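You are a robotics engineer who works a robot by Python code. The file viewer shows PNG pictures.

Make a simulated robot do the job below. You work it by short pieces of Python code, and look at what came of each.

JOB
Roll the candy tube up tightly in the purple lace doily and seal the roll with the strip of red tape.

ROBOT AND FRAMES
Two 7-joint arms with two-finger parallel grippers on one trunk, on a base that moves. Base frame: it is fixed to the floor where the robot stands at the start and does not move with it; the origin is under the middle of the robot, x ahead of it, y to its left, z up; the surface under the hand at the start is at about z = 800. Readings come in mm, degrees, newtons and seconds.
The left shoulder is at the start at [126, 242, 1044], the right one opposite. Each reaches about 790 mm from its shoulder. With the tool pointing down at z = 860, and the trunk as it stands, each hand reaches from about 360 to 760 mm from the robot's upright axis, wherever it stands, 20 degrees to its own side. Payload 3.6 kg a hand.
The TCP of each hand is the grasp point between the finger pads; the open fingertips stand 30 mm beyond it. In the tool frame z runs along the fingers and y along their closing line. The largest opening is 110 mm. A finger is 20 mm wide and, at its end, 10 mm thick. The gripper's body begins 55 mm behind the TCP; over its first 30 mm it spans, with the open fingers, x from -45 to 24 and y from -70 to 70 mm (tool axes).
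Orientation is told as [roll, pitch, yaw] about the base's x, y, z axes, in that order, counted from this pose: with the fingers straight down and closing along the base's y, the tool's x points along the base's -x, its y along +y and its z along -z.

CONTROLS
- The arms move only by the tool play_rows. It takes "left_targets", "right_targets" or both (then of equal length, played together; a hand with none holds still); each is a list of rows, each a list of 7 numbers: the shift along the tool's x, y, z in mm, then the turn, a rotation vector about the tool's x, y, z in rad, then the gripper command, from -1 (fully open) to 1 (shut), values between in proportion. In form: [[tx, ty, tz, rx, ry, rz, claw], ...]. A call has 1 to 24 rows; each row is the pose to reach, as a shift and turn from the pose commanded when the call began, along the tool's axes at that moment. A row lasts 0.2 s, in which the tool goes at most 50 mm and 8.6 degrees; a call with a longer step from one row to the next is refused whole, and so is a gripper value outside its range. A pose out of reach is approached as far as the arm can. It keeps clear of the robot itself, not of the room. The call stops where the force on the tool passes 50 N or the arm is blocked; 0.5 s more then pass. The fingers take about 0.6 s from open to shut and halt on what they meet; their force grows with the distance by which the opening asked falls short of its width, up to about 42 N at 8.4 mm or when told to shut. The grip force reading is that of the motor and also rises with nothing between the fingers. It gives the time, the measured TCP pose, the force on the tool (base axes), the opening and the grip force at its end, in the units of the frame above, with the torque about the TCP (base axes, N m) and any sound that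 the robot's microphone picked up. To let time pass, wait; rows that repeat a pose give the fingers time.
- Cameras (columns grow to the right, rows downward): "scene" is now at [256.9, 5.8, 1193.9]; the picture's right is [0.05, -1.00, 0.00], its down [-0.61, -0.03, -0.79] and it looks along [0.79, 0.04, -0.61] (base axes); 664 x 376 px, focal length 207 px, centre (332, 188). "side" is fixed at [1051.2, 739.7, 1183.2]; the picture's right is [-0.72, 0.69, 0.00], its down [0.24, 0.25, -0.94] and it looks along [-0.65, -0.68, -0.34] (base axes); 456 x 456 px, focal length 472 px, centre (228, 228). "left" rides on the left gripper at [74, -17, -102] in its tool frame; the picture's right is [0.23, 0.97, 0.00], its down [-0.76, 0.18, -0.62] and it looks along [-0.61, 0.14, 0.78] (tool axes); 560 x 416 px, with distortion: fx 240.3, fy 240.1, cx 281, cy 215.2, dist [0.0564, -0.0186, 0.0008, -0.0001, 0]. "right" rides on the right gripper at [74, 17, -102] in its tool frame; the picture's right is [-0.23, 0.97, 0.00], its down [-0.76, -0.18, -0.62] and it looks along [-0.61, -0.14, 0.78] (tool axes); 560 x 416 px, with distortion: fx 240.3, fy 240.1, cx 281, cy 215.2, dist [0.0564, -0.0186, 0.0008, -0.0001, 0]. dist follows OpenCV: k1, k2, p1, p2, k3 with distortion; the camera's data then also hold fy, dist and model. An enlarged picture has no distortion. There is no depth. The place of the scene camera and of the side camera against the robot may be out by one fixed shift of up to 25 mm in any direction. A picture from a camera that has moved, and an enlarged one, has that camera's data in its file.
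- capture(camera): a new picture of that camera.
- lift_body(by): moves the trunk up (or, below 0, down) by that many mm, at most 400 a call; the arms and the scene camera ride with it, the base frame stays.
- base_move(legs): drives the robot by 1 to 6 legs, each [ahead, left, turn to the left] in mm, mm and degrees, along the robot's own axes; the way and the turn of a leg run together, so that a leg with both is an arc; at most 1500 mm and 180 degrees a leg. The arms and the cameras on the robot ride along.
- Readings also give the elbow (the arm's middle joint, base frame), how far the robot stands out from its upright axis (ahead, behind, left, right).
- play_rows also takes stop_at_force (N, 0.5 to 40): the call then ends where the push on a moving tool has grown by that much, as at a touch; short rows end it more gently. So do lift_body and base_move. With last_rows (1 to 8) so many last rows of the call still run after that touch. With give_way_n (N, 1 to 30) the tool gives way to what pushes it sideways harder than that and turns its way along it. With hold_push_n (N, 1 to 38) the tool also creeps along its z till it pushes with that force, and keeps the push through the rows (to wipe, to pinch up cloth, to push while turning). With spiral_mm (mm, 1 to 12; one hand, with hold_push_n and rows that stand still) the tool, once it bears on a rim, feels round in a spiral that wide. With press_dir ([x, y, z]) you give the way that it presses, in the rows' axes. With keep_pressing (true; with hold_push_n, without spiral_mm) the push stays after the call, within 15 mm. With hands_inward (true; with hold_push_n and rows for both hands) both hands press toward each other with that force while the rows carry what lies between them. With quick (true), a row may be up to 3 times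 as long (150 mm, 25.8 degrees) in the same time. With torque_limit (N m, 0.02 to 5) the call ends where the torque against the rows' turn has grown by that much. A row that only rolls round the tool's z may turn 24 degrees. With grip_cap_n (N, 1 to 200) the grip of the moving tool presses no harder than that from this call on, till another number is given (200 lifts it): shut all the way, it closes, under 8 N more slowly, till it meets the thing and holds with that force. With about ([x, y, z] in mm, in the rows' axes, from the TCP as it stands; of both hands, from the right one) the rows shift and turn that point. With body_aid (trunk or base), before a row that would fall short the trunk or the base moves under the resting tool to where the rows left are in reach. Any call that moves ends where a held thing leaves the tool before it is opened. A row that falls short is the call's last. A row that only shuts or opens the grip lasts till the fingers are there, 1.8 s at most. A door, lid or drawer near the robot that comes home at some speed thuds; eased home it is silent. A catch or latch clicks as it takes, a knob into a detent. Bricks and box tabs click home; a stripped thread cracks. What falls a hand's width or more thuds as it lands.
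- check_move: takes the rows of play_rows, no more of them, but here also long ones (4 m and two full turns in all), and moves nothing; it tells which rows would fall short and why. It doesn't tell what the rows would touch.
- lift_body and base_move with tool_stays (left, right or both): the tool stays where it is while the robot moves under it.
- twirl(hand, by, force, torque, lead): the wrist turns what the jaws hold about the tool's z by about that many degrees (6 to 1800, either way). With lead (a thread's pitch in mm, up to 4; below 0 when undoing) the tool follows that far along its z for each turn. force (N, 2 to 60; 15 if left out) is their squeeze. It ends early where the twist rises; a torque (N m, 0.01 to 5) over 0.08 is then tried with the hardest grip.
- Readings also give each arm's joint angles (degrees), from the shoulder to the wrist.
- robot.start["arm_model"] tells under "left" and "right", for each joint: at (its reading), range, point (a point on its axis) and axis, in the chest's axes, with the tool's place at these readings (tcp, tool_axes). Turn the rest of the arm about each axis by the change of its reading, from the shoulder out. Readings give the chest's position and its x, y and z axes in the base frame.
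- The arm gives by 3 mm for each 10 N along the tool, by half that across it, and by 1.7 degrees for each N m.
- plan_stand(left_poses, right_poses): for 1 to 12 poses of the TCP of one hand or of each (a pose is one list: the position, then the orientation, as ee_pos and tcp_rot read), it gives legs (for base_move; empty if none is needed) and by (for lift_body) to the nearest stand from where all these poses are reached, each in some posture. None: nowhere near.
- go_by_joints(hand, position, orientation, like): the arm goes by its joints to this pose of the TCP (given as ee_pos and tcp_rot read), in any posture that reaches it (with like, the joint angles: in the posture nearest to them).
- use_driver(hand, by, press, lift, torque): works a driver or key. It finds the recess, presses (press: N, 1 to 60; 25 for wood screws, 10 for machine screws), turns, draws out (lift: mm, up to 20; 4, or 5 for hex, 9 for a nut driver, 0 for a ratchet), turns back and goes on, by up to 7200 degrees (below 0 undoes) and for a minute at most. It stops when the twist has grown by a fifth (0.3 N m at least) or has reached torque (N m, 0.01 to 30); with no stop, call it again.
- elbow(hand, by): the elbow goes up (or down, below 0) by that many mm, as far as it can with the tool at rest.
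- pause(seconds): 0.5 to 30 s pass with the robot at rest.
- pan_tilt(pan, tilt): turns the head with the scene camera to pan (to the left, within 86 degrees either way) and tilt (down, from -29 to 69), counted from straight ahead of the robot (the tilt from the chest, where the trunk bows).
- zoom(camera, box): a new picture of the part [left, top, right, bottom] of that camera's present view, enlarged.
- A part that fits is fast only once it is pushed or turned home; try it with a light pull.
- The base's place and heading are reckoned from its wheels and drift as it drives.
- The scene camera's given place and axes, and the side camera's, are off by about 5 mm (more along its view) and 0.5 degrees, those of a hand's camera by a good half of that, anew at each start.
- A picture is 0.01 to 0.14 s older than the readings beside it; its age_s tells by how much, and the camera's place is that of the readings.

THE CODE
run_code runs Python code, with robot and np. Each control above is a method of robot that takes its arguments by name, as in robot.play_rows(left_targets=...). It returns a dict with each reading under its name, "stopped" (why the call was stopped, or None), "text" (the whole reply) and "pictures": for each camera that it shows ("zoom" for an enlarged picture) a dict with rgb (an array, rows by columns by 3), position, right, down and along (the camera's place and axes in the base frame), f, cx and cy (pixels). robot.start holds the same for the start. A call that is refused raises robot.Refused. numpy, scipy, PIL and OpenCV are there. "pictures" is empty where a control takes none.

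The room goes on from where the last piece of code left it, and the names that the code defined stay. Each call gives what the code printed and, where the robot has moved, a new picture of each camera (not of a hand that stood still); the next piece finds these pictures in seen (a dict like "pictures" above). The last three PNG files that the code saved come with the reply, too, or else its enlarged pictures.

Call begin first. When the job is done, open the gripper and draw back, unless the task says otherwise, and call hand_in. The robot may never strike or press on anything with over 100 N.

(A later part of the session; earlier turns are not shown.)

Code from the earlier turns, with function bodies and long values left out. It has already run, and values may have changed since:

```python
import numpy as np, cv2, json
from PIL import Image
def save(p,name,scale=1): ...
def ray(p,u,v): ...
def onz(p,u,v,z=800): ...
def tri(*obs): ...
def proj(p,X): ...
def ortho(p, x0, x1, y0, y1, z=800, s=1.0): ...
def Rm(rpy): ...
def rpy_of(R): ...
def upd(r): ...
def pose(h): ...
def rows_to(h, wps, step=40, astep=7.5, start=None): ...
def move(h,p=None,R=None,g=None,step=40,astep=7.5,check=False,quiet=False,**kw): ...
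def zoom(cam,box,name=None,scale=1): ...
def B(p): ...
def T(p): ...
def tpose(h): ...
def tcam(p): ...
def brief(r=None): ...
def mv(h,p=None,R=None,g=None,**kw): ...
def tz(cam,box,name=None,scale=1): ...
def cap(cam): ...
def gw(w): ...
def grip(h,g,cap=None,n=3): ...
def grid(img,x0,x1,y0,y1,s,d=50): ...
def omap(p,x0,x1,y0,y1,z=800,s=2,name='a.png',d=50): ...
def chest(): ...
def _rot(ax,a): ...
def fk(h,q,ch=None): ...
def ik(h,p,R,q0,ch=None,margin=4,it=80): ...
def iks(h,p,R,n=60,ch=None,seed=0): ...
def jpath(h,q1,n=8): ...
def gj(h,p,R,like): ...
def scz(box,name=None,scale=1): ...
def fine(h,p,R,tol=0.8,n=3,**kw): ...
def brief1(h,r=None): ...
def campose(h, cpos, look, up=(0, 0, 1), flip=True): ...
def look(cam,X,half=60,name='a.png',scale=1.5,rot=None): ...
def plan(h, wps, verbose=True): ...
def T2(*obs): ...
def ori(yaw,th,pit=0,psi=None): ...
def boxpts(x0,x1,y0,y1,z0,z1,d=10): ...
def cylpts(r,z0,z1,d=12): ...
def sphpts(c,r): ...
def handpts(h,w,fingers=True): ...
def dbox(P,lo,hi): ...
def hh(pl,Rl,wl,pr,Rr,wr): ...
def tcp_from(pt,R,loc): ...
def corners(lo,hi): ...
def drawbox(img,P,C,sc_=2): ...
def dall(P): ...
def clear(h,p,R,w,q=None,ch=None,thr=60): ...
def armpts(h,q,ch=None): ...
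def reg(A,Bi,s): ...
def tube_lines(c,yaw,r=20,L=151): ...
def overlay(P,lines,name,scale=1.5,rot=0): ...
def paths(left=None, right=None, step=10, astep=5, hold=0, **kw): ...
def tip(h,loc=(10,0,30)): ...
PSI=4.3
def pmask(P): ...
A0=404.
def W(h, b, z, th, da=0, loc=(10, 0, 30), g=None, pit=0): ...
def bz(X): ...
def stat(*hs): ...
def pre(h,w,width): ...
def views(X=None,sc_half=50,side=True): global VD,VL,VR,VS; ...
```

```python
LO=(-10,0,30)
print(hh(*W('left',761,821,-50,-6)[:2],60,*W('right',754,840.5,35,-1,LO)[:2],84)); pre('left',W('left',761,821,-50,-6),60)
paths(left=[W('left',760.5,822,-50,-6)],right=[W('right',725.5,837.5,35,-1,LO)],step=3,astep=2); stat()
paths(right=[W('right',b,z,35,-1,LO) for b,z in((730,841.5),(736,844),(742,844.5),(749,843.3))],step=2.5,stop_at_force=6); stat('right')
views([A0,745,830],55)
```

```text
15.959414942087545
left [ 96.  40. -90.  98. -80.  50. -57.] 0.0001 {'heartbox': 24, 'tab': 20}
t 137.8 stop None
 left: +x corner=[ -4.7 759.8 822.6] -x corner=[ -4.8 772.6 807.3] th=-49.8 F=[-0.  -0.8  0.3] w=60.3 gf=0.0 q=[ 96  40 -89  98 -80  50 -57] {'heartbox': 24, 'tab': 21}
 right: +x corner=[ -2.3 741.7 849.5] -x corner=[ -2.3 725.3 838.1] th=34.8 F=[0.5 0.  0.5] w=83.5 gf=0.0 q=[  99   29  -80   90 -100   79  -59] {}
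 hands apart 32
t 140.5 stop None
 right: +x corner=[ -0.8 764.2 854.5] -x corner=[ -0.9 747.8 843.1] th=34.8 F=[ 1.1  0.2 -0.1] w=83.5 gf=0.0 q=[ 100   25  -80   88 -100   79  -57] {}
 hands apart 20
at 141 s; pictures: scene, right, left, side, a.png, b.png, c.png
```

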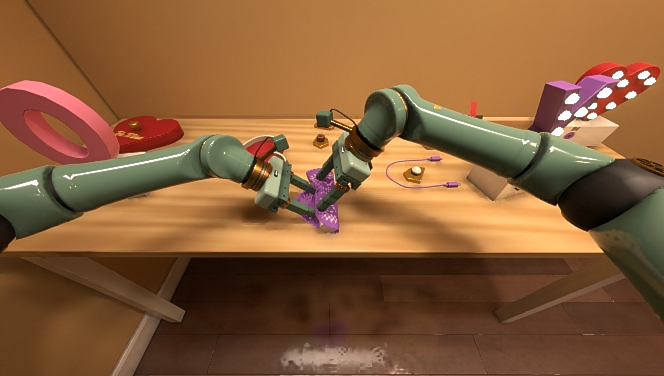

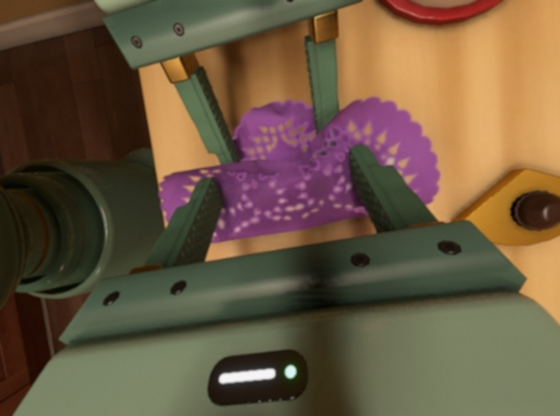

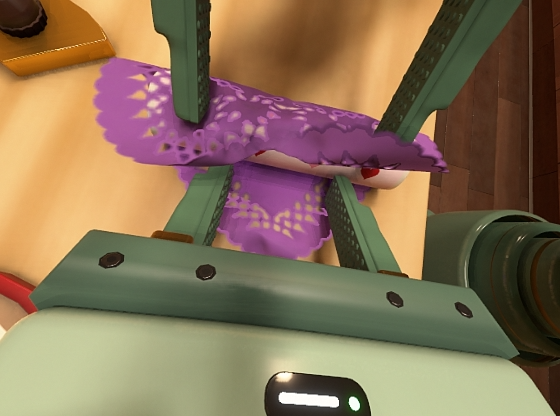

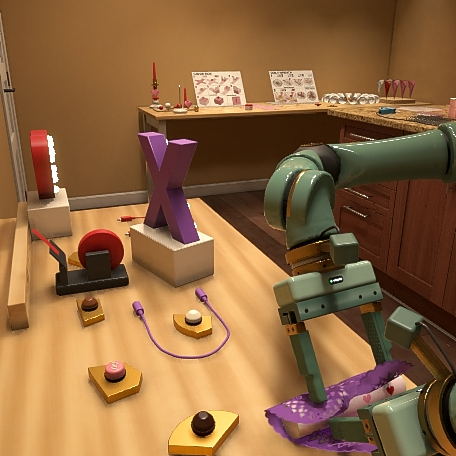

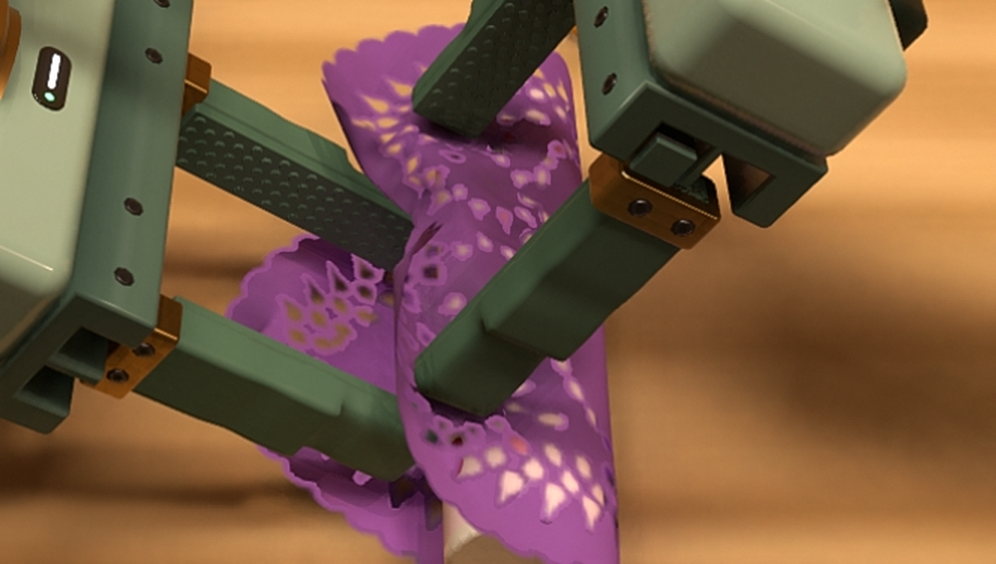

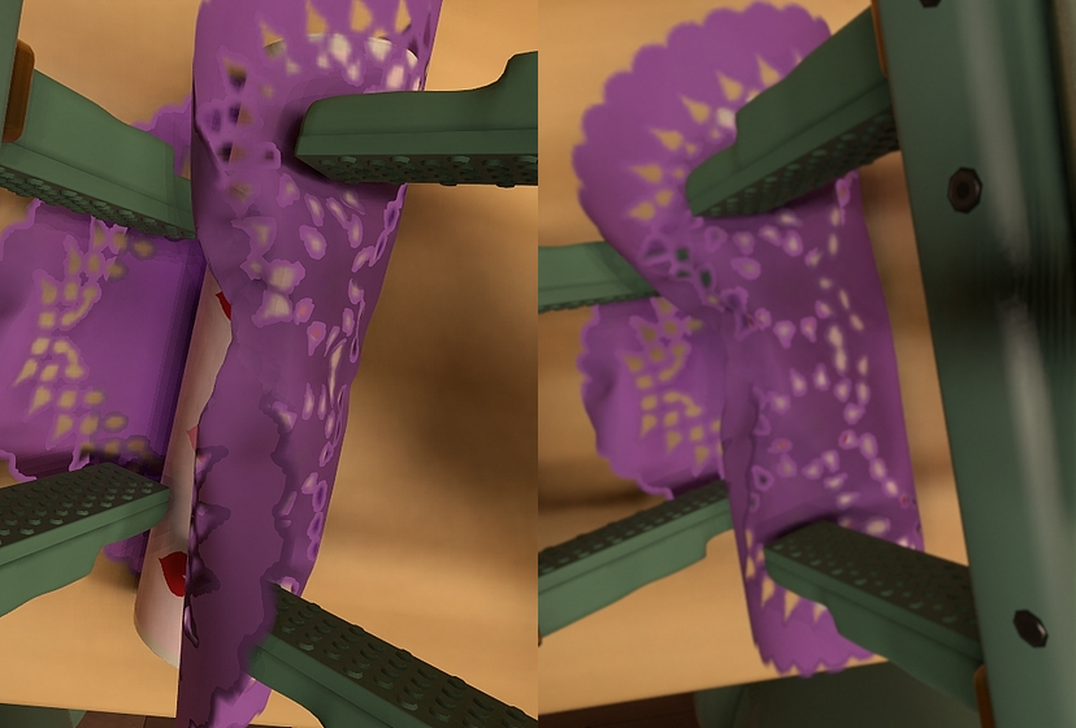

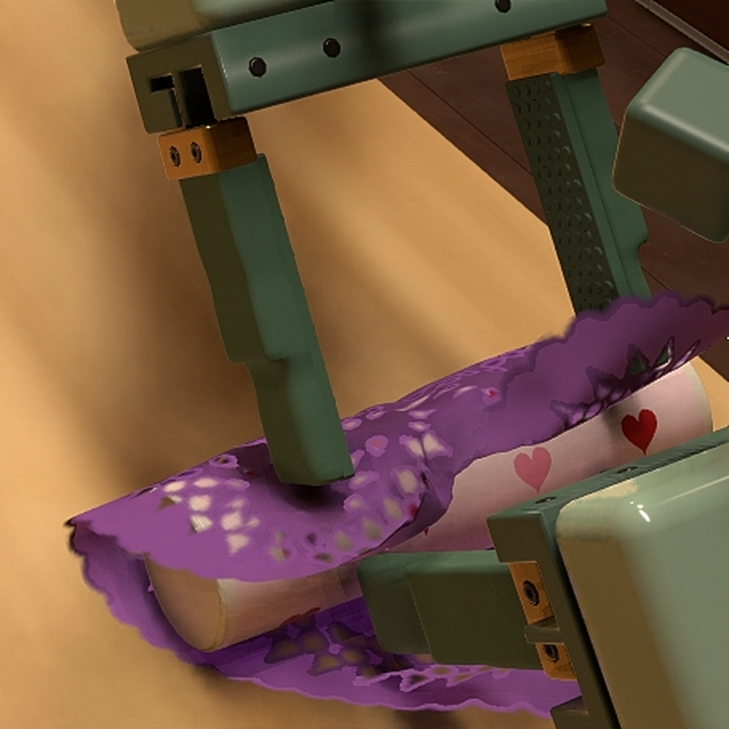

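```python
def Wp(da,b,z):
    u=np.array([np.cos(np.radians(PSI)),np.sin(np.radians(PSI)),0]); v=np.array([-u[1],u[0],0])
    return np.array([A0,738,0])+u*da+v*(b-738)+[0,0,z]
def cyl(c,yaw,r=20,L=151,n=4,long=8):
    u=np.array([np.cos(np.radians(yaw)),np.sin(np.radians(yaw)),0]); v=np.array([-u[1],u[0],0]); w=np.array([0,0,1.])
    t=np.linspace(0,2*np.pi,49)
    return [np.array(c)+s*u*L/2+r*(np.outer(np.cos(t),v)+np.outer(np.sin(t),w)) for s in np.linspace(-1,1,n)]
c=Wp(-4,740,821.3)
VS2=look('scene',c,50,None)
overlay(VS2,cyl(c,PSI),'a.png')
VL2=look('left',c,220,None); overlay(VL2,cyl(c,PSI),'b.png',2,-90)
VR2=look('right',c,200,None); overlay(VR2,cyl(c,PSI),'c.png',2,90)
```

```text
at 141 s; pictures: a.png, b.png, c.png
```

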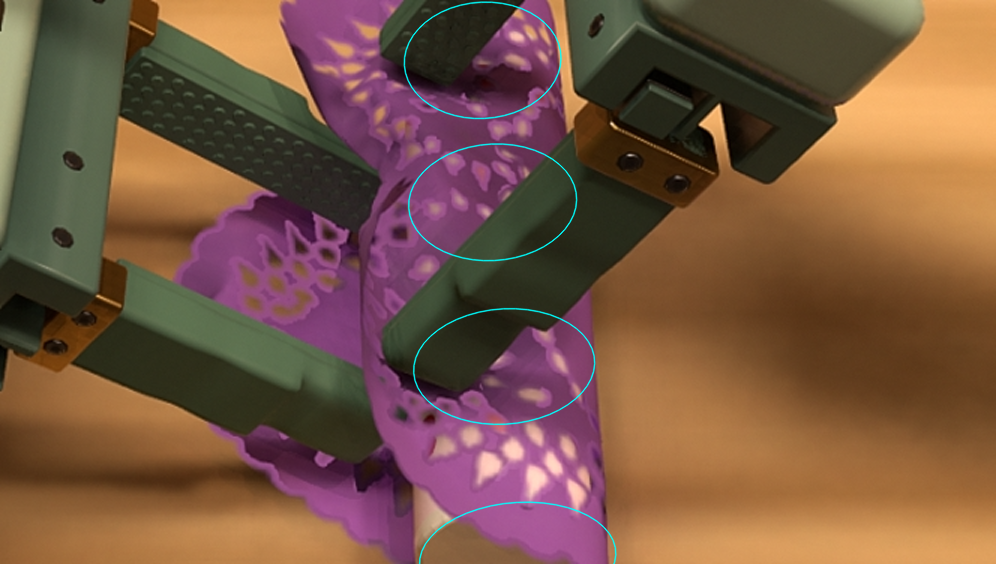

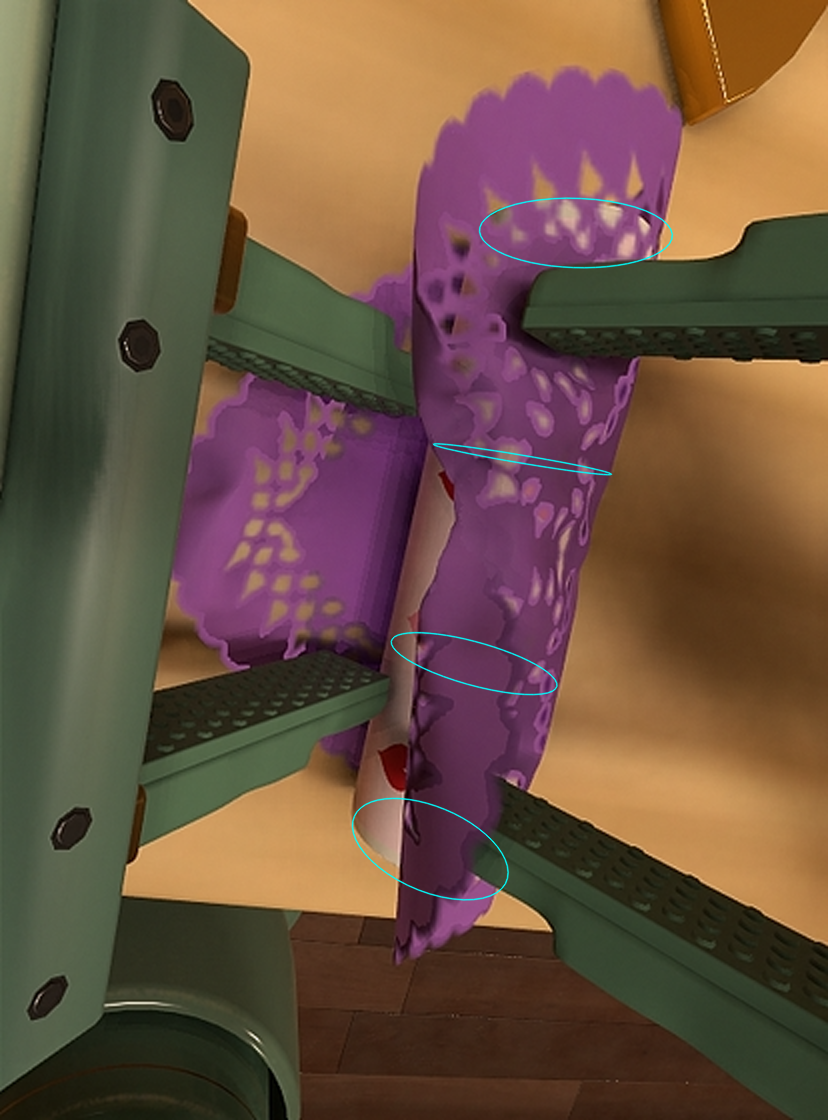

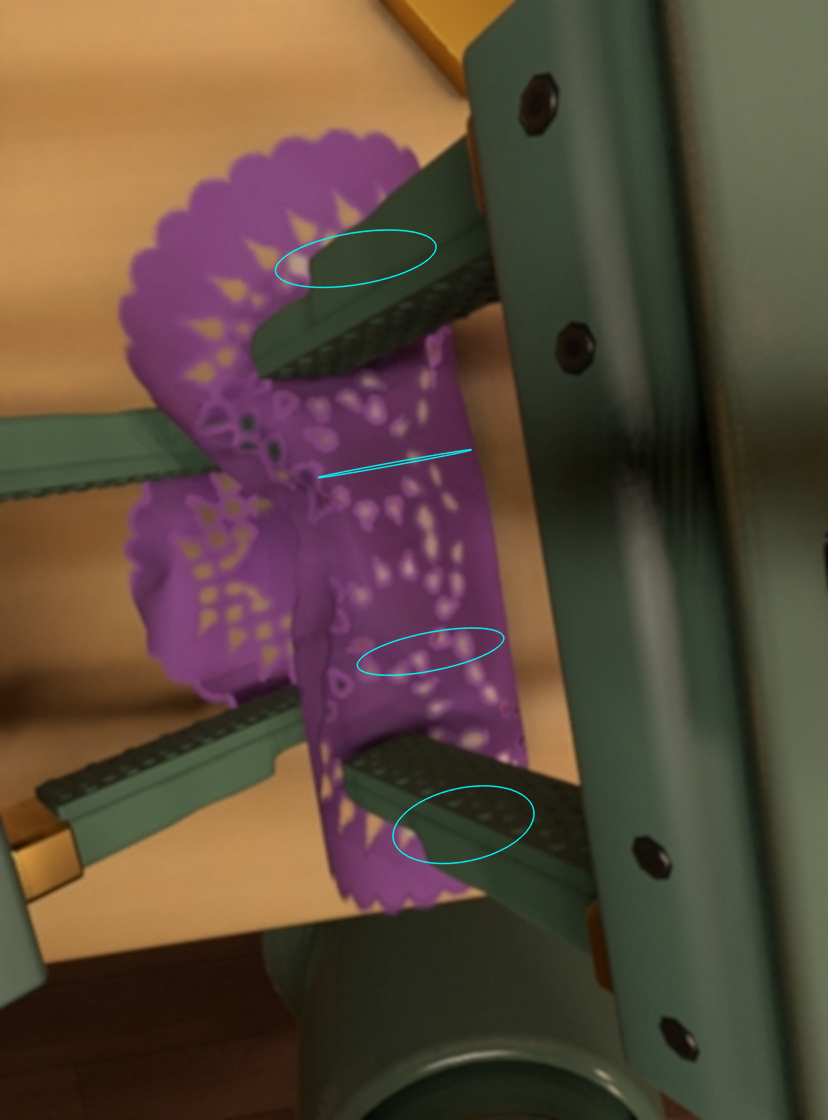

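```python
paths(left=[W('left',760.5,822,-50,-4,g=gw(30))],right=[W('right',749,845,40,-1,LO)],step=3,astep=2,hold=2)
paths(right=[W('right',b,z,40,-1,LO) for b,z in((757,843),(765,840),(771,837))],step=2.5,stop_at_force=5); stat()
views([A0,755,830],55)
```

```text
t 144.5 stop None
 left: +x corner=[ -3.5 761.3 823.3] -x corner=[ -3.5 774.1 808. ] th=-49.9 F=[0.1 1.  0.5] w=30.0 gf=0.1 q=[ 96  40 -89  97 -80  50 -57] {'heartbox': 23, 'tab': 22}
 right: +x corner=[ -1.7 786.2 849.3] -x corner=[ -1.5 770.9 836.5] th=39.9 F=[-0.  -0.4  0.5] w=83.5 gf=0.0 q=[ 96  24 -78  87 -99  74 -58] {}
 hands apart 10
at 145 s; pictures: scene, right, left, side, a.png, b.png, c.png
```

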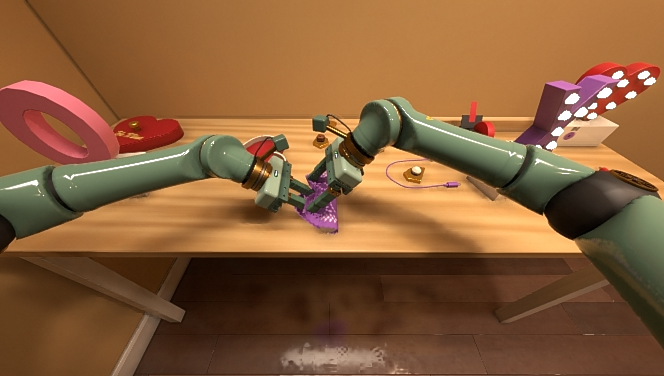

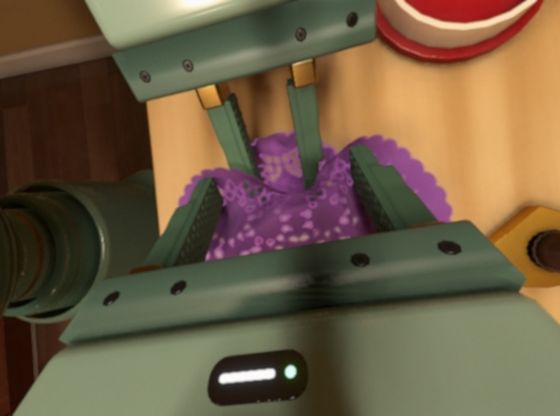

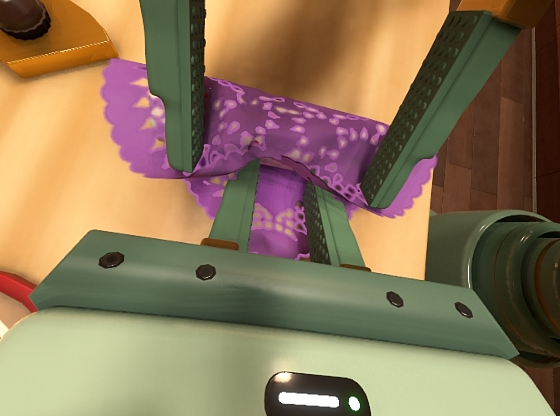

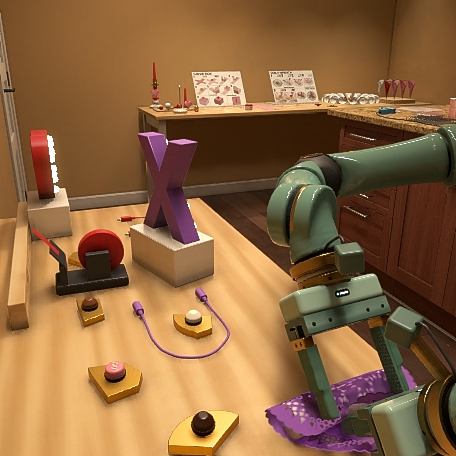

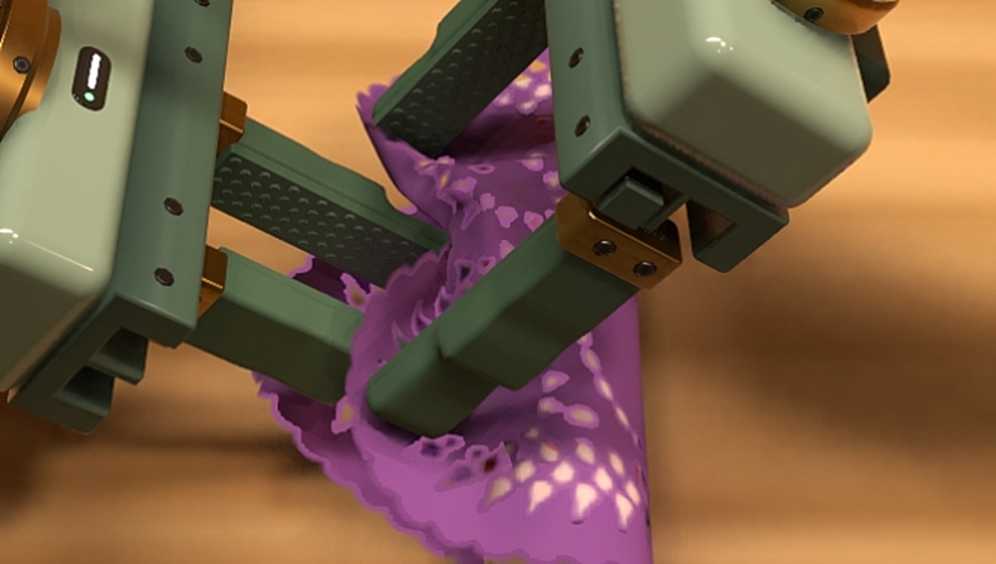

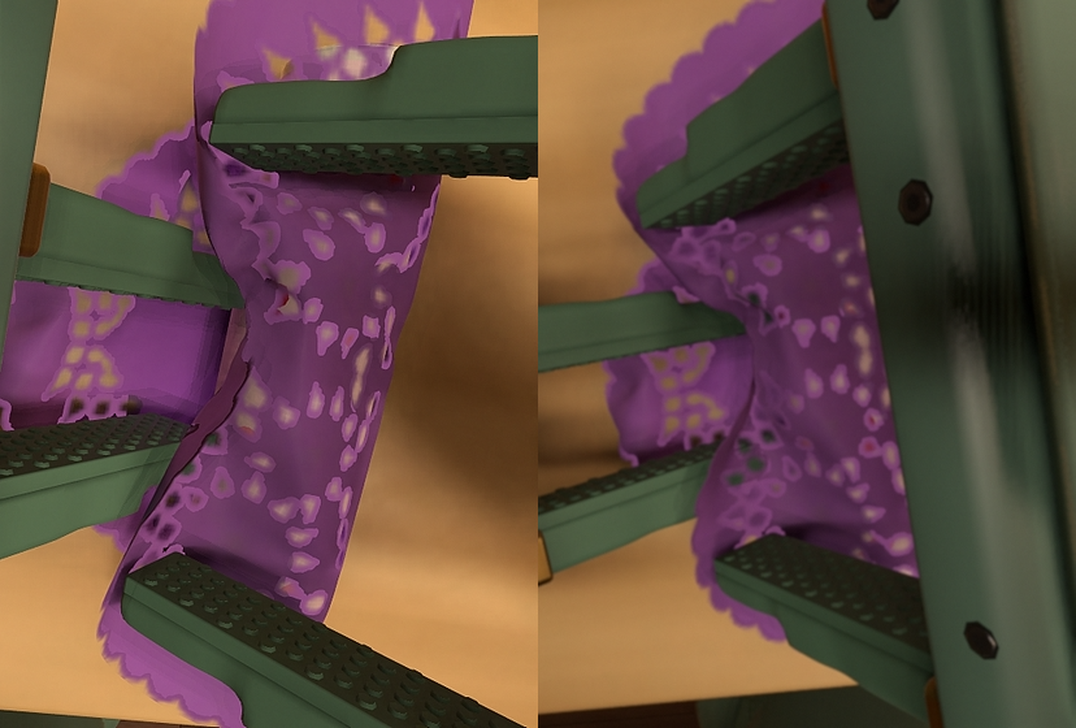

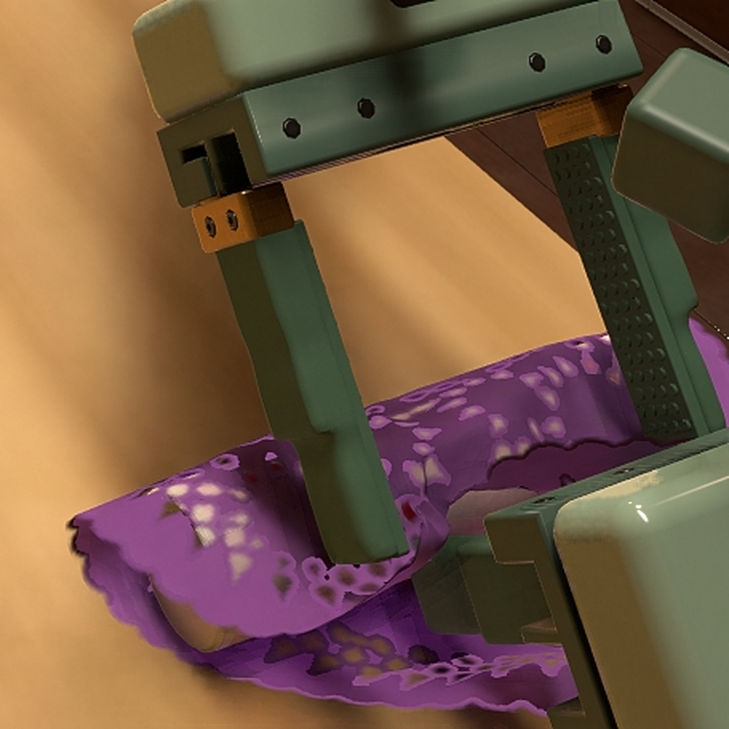

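```python
paths(right=[W('right',b,z,40,-1,LO) for b,z in((773,845),(768,862),(755,875))],step=4); stat('right')
r=upd(robot.pause(seconds=1.5))
views([A0,748,835],55)
```

```text
t 147.4 stop None
 right: +x corner=[ -1.1 770.2 887.7] -x corner=[ -1.2 755.  874.8] th=40.3 F=[-0.8  0.2 -0.2] w=83.5 gf=0.0 q=[ 99  26 -76  88 -97  78 -58] {}
 hands apart 43
at 149 s; pictures: scene, right, side, a.png, b.png, c.png
```

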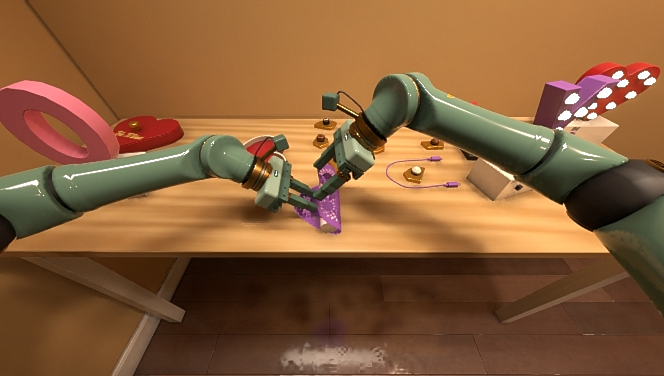

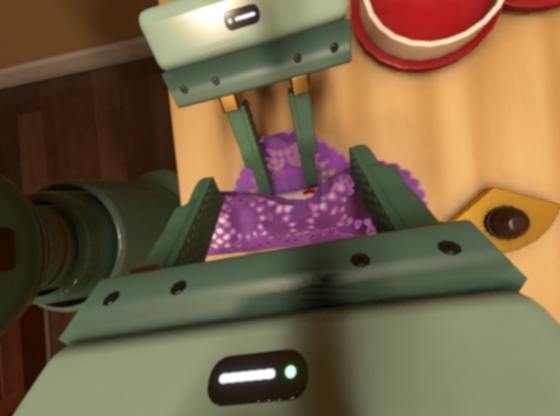

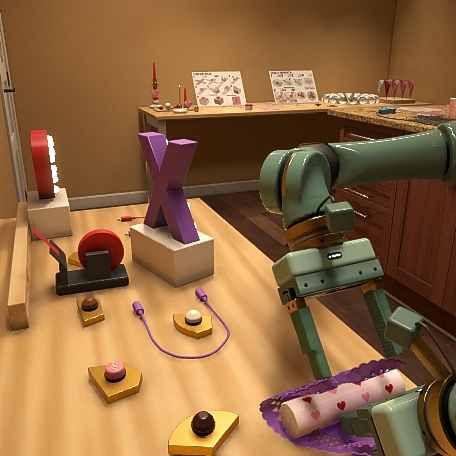

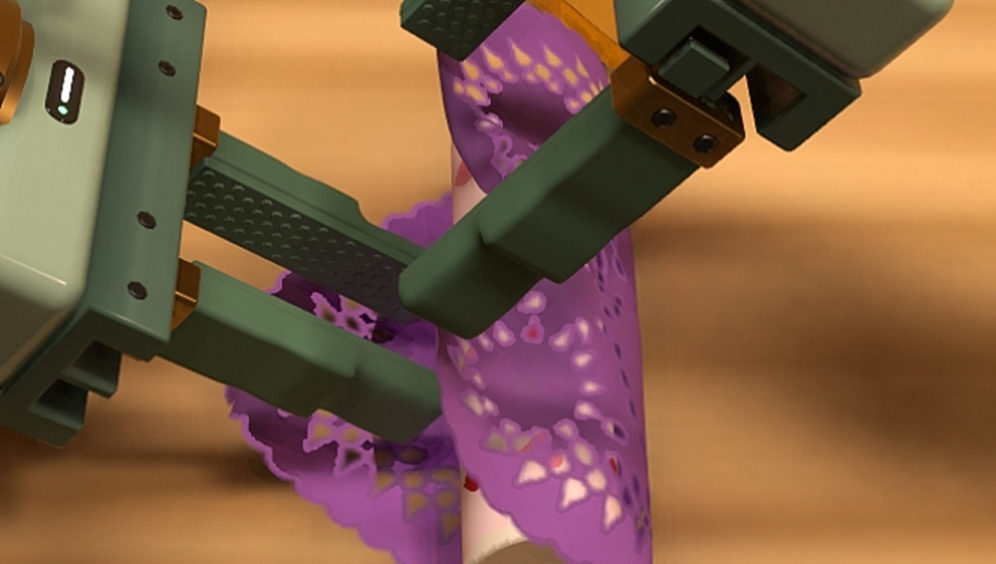

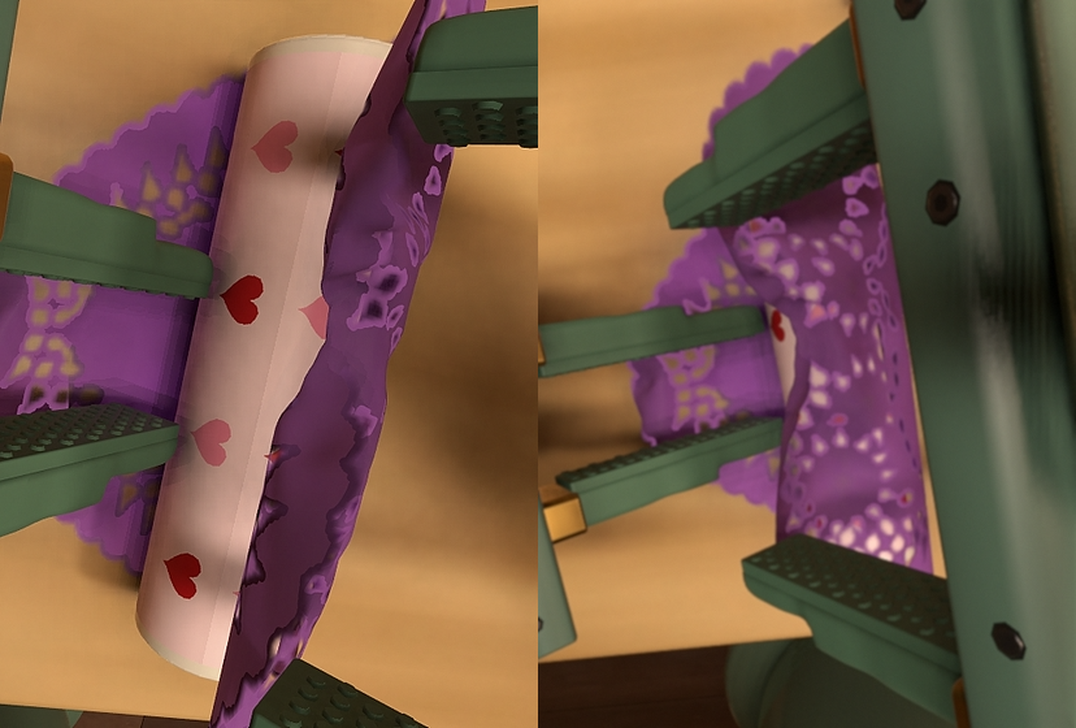

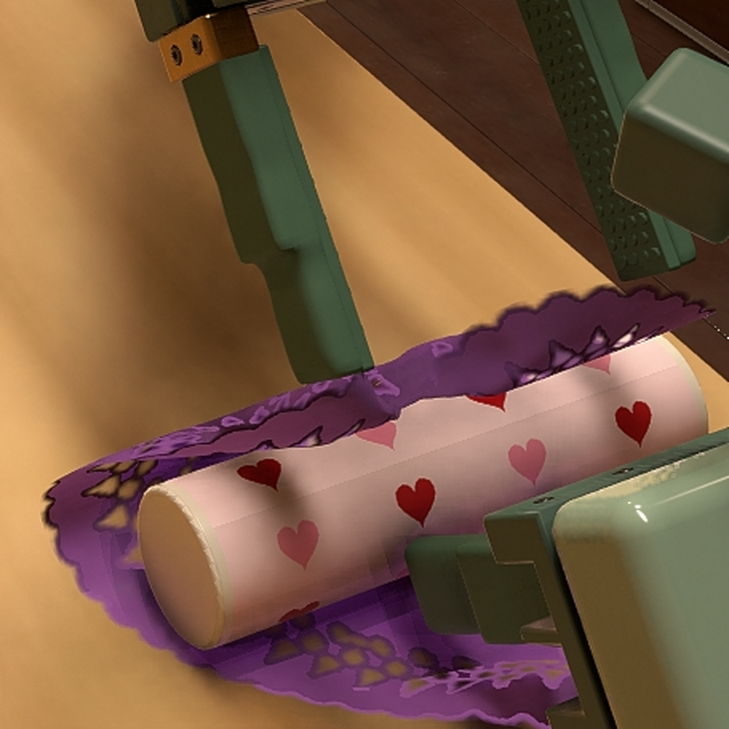

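```python
paths(right=[W('right',745,895,40,-1,LO),W('right',680,890,45,-1,LO)],step=10)
wp=[W('left',761.5,819.5,-50,-4,g=gw(40))]
paths(left=wp,step=2,hold=1)
wp=[]
for al in np.arange(0,61,6):
    bc=741-20.5*np.radians(al); ph=np.radians(276-al)
    wp.append(W('left',bc-19.5*np.sin(ph),821.3-19.5*np.cos(ph),-50,-4))
paths(left=wp,step=4,stop_at_force=5); stat()
views([A0,735,835],55)
```

```text
t 154.6 stop None
 left: +x corner=[ -5.5 729.3 836.3] -x corner=[ -5.4 742.1 821. ] th=-50.0 F=[-0.8  1.8  2.1] w=39.8 gf=0.1 q=[ 98  36 -89  96 -82  50 -53] {}
 right: +x corner=[ -0.6 694.7 906.7] -x corner=[ -0.6 680.5 892.6] th=44.5 F=[-0.3 -0.   0.8] w=83.5 gf=0.0 q=[ 97  38 -72  91 -91  81 -68] {}
 hands apart 74
at 155 s; pictures: scene, right, left, side, a.png, b.png, c.png
```

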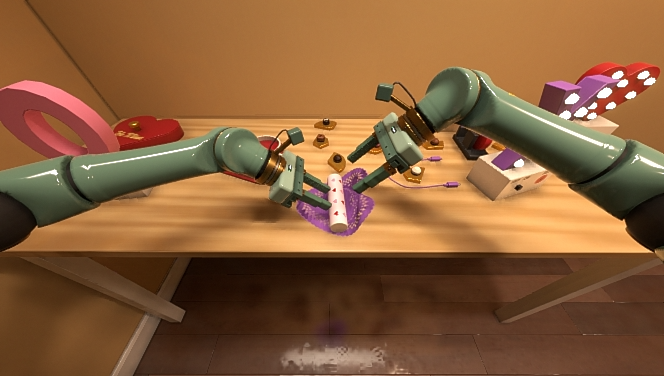

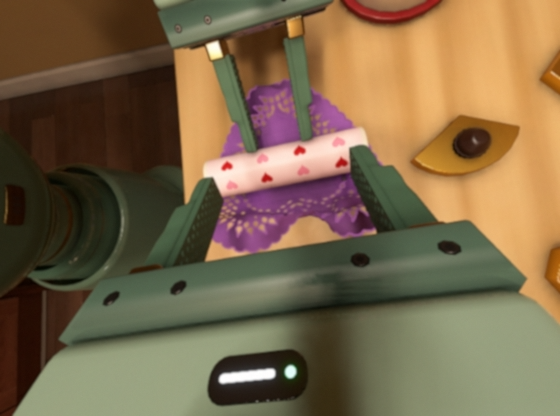

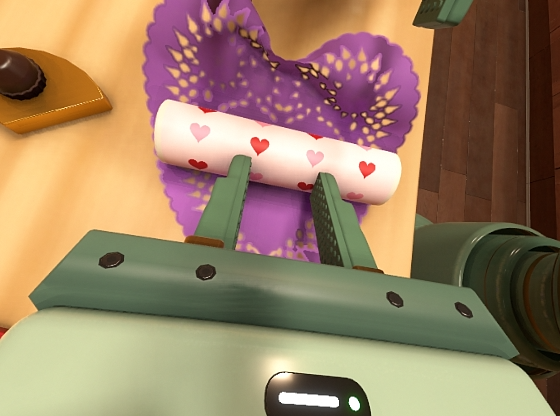

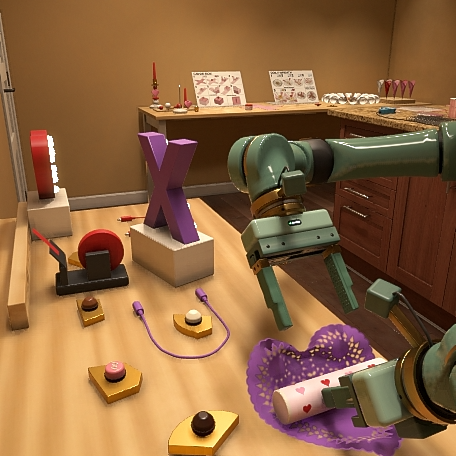

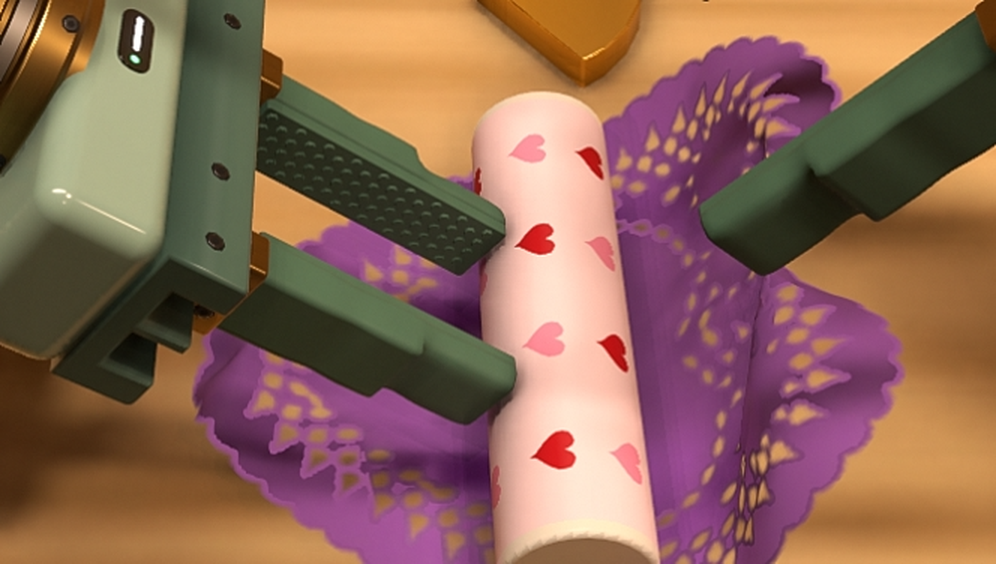

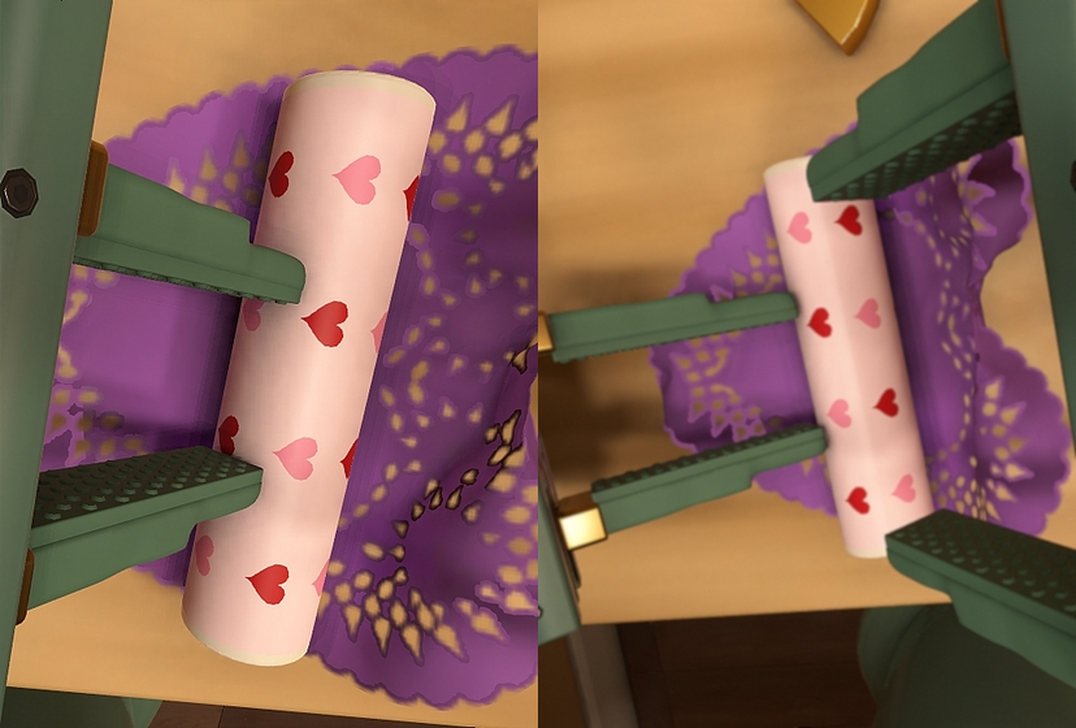

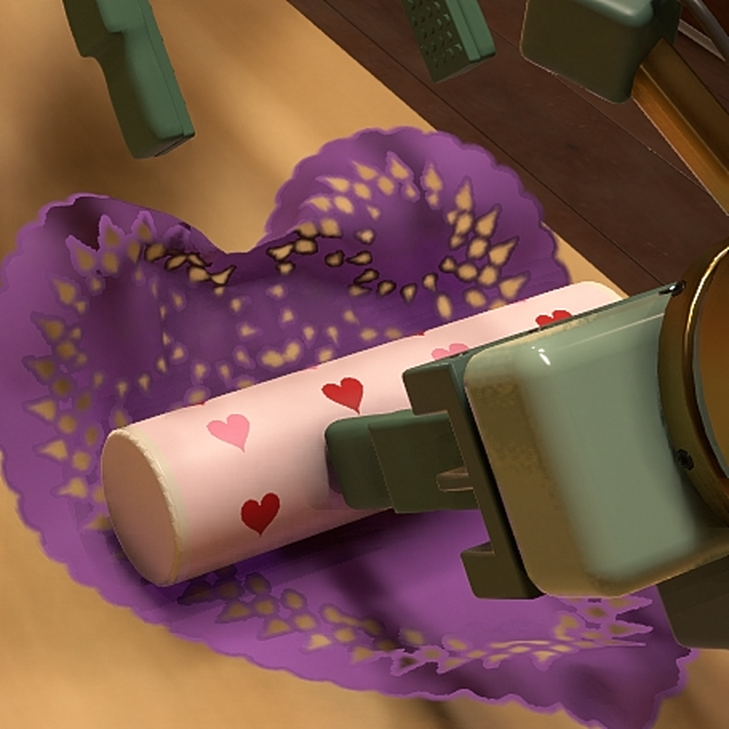

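```python
paths(left=[W('left',732.5,835,-50,-4),W('left',735,828,-50,-3,g=gw(24)),W('left',735.5,822,-50,-3,g=gw(16))],step=3,hold=1)
paths(right=[W('right',640,895,42,-3,g=gw(88)),W('right',612,860,42,-3),W('right',612,822,42,-3)],step=10); stat()
PL=cap('left'); PR=cap('right')
def omapw(P,z,name=None,s=2.6,b0=600,b1=850):
    das=np.arange(115,-115,-1/s); bs=np.arange(b1,b0,-1/s); D,Bb=np.meshgrid(das,bs,indexing='ij')
    u=np.array([np.cos(np.radians(PSI)),np.sin(np.radians(PSI)),0]); v=np.array([-u[1],u[0],0])
    X=np.array([A0,738,z])+D.reshape(-1,1)*u+(Bb.reshape(-1,1)-738)*v
    uv=proj(P,X).reshape(D.shape+(2,)).astype(np.float32)
    img=grid(cv2.remap(np.asarray(P['rgb']).astype(np.uint8),uv[...,0],uv[...,1],cv2.INTER_CUBIC),-115,115,b0,b1,s,25)
    if name: Image.fromarray(img).save(name)
    return img
Image.fromarray(np.hstack([omapw(P,821.3) for P in(PL,PR)])).save('b.png')
VS=look('scene',[A0,700,825],60,'a.png'); VD=tz('side',[230,296,390,456],'c.png',1.6)
```

```text
t 160.2 stop None
 left: +x corner=[ -2.2 737.6 822.8] -x corner=[ -2.2 750.5 807.5] th=-50.0 F=[ 0.5 -0.7 -0.4] w=16.0 gf=0.1 q=[ 96  36 -89  95 -81  50 -55] {'tab': 21}
 right: +x corner=[ -3.6 611.3 821. ] -x corner=[ -3.7 596.5 807.6] th=42.1 F=[0.  0.2 0.4] w=87.3 gf=0.0 q=[ 90  47 -74  89 -90  80 -82] {'cable': 8, 'tab': 24}
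 hands apart 129
at 160 s; pictures: scene, right, left, side, b.png, a.png, c.png
```

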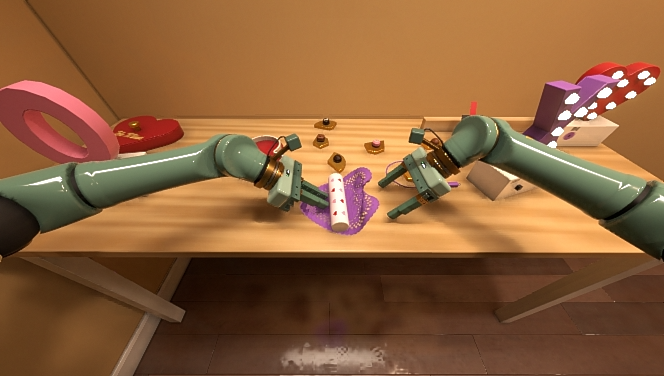

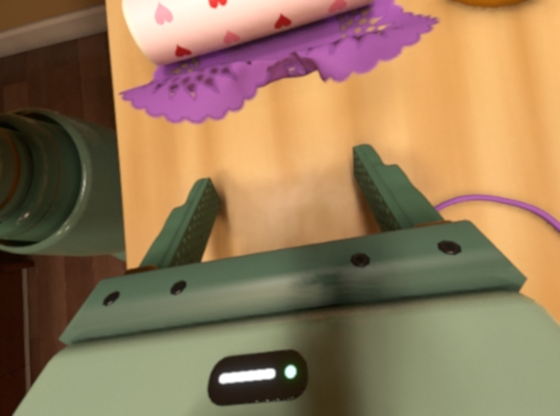

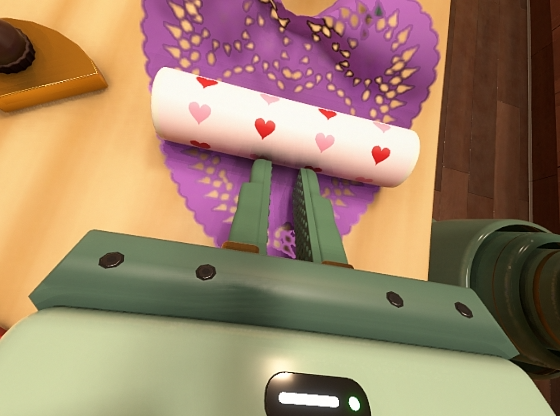

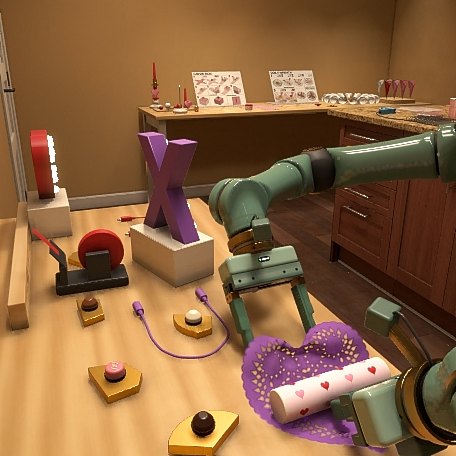

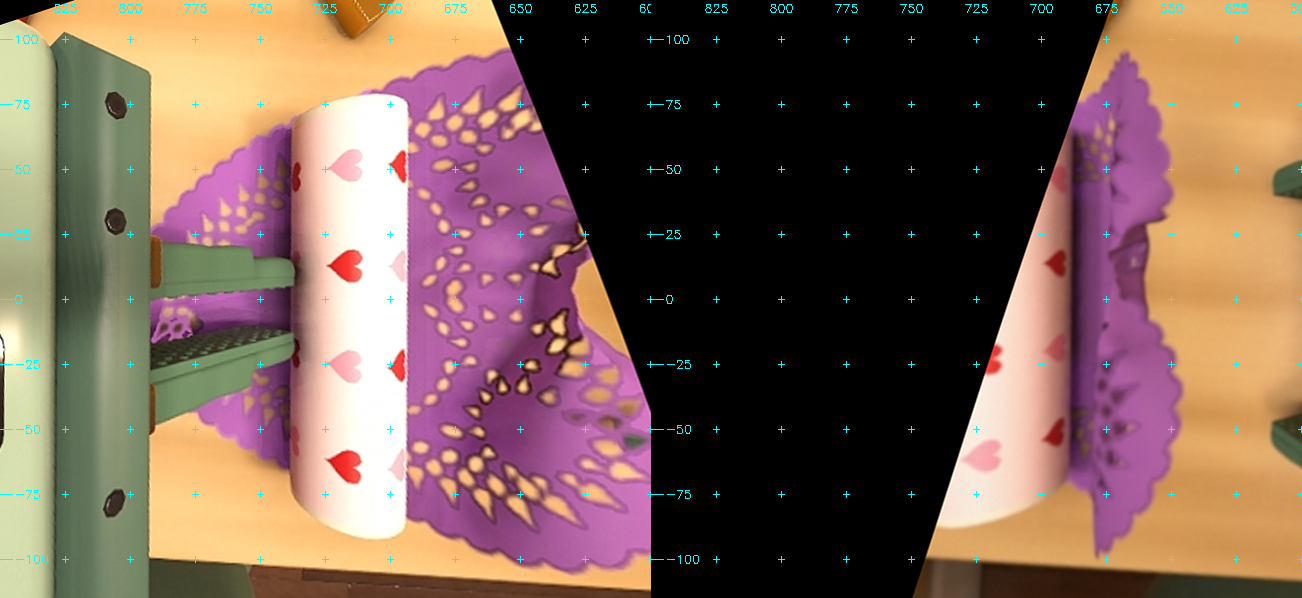

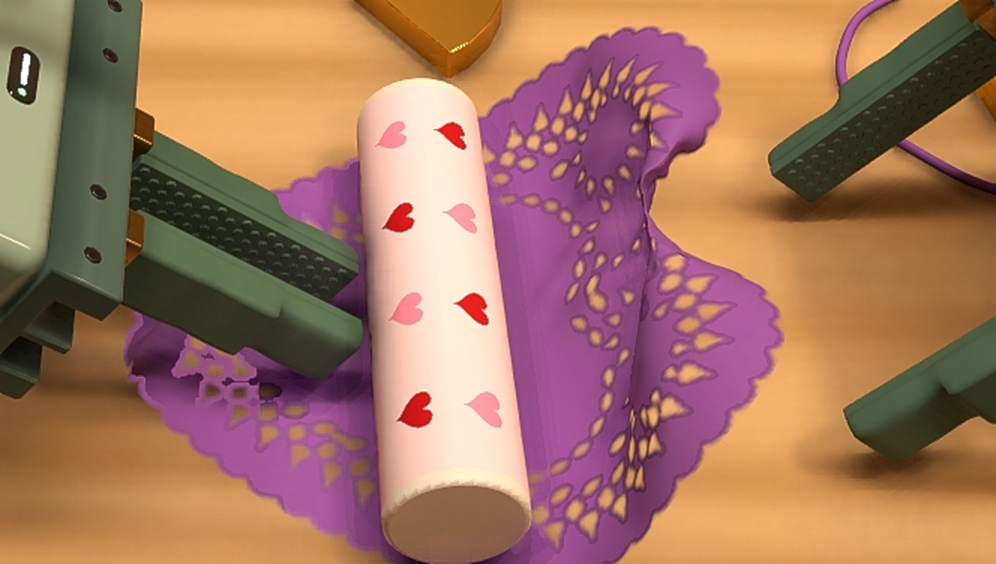

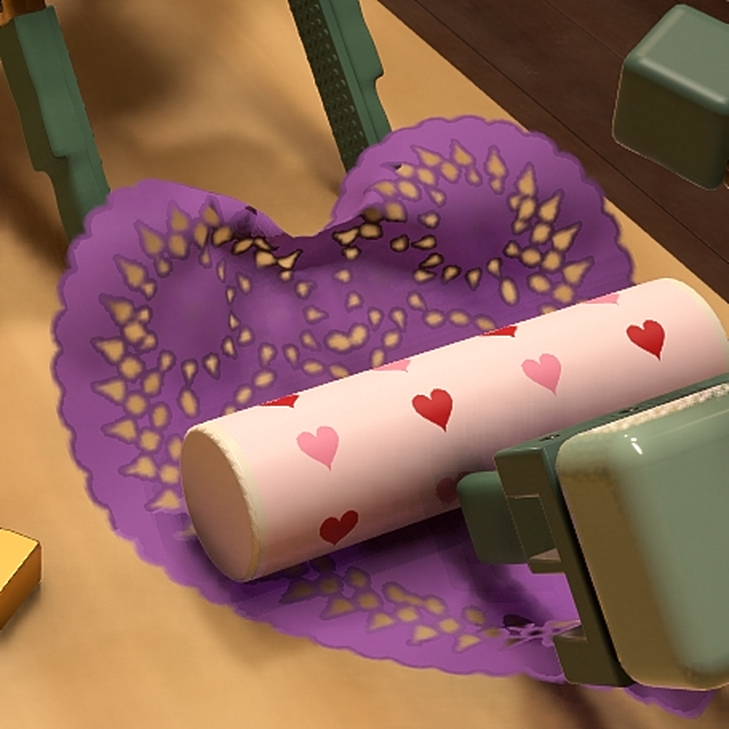

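```python
BC=717.; ZC=821.3
def arc(ph,r,bc=None):
    bc=BC if bc is None else bc
    return bc-r*np.sin(np.radians(ph)), ZC-r*np.cos(np.radians(ph))
paths(left=[W('left',737,822,-54,-3)],right=[W('right',640,820,42,-2)],step=8)
paths(right=[W('right',b,z,42,-2) for b,z in((662,826),(674,838),(686,848),(698,851),(712,850))],step=5); stat('right')
paths(right=[W('right',*arc(ph,23.3),42,-2,LO) for ph in(140,155,170,185,200,215,228)],step=3,stop_at_force=6); stat()
views([A0,730,830],52)
```

```text
t 165.6 stop None
 right: +x corner=[ -1.2 711.  850.2] -x corner=[ -1.3 696.  836.9] th=41.5 F=[-0.8 -0.5  0.1] w=87.3 gf=0.1 q=[ 94  35 -75  90 -95  78 -66] {}
 hands apart 45
t 169.9 stop None
 left: +x corner=[ -2.9 737.  821.5] -x corner=[ -2.9 748.9 805.4] th=-53.5 F=[-1.  -0.2  0. ] w=16.0 gf=0.1 q=[ 93  38 -87  96 -79  47 -58] {'heartbox': 24, 'tab': 18}
 right: +x corner=[ -2.2 750.2 850. ] -x corner=[ -2.1 735.3 836.6] th=42.0 F=[ 0.4  0.8 -0.2] w=87.3 gf=0.0 q=[ 94  30 -75  90 -97  75 -62] {}
 hands apart 24
at 170 s; pictures: scene, right, left, side, a.png, b.png, c.png
```

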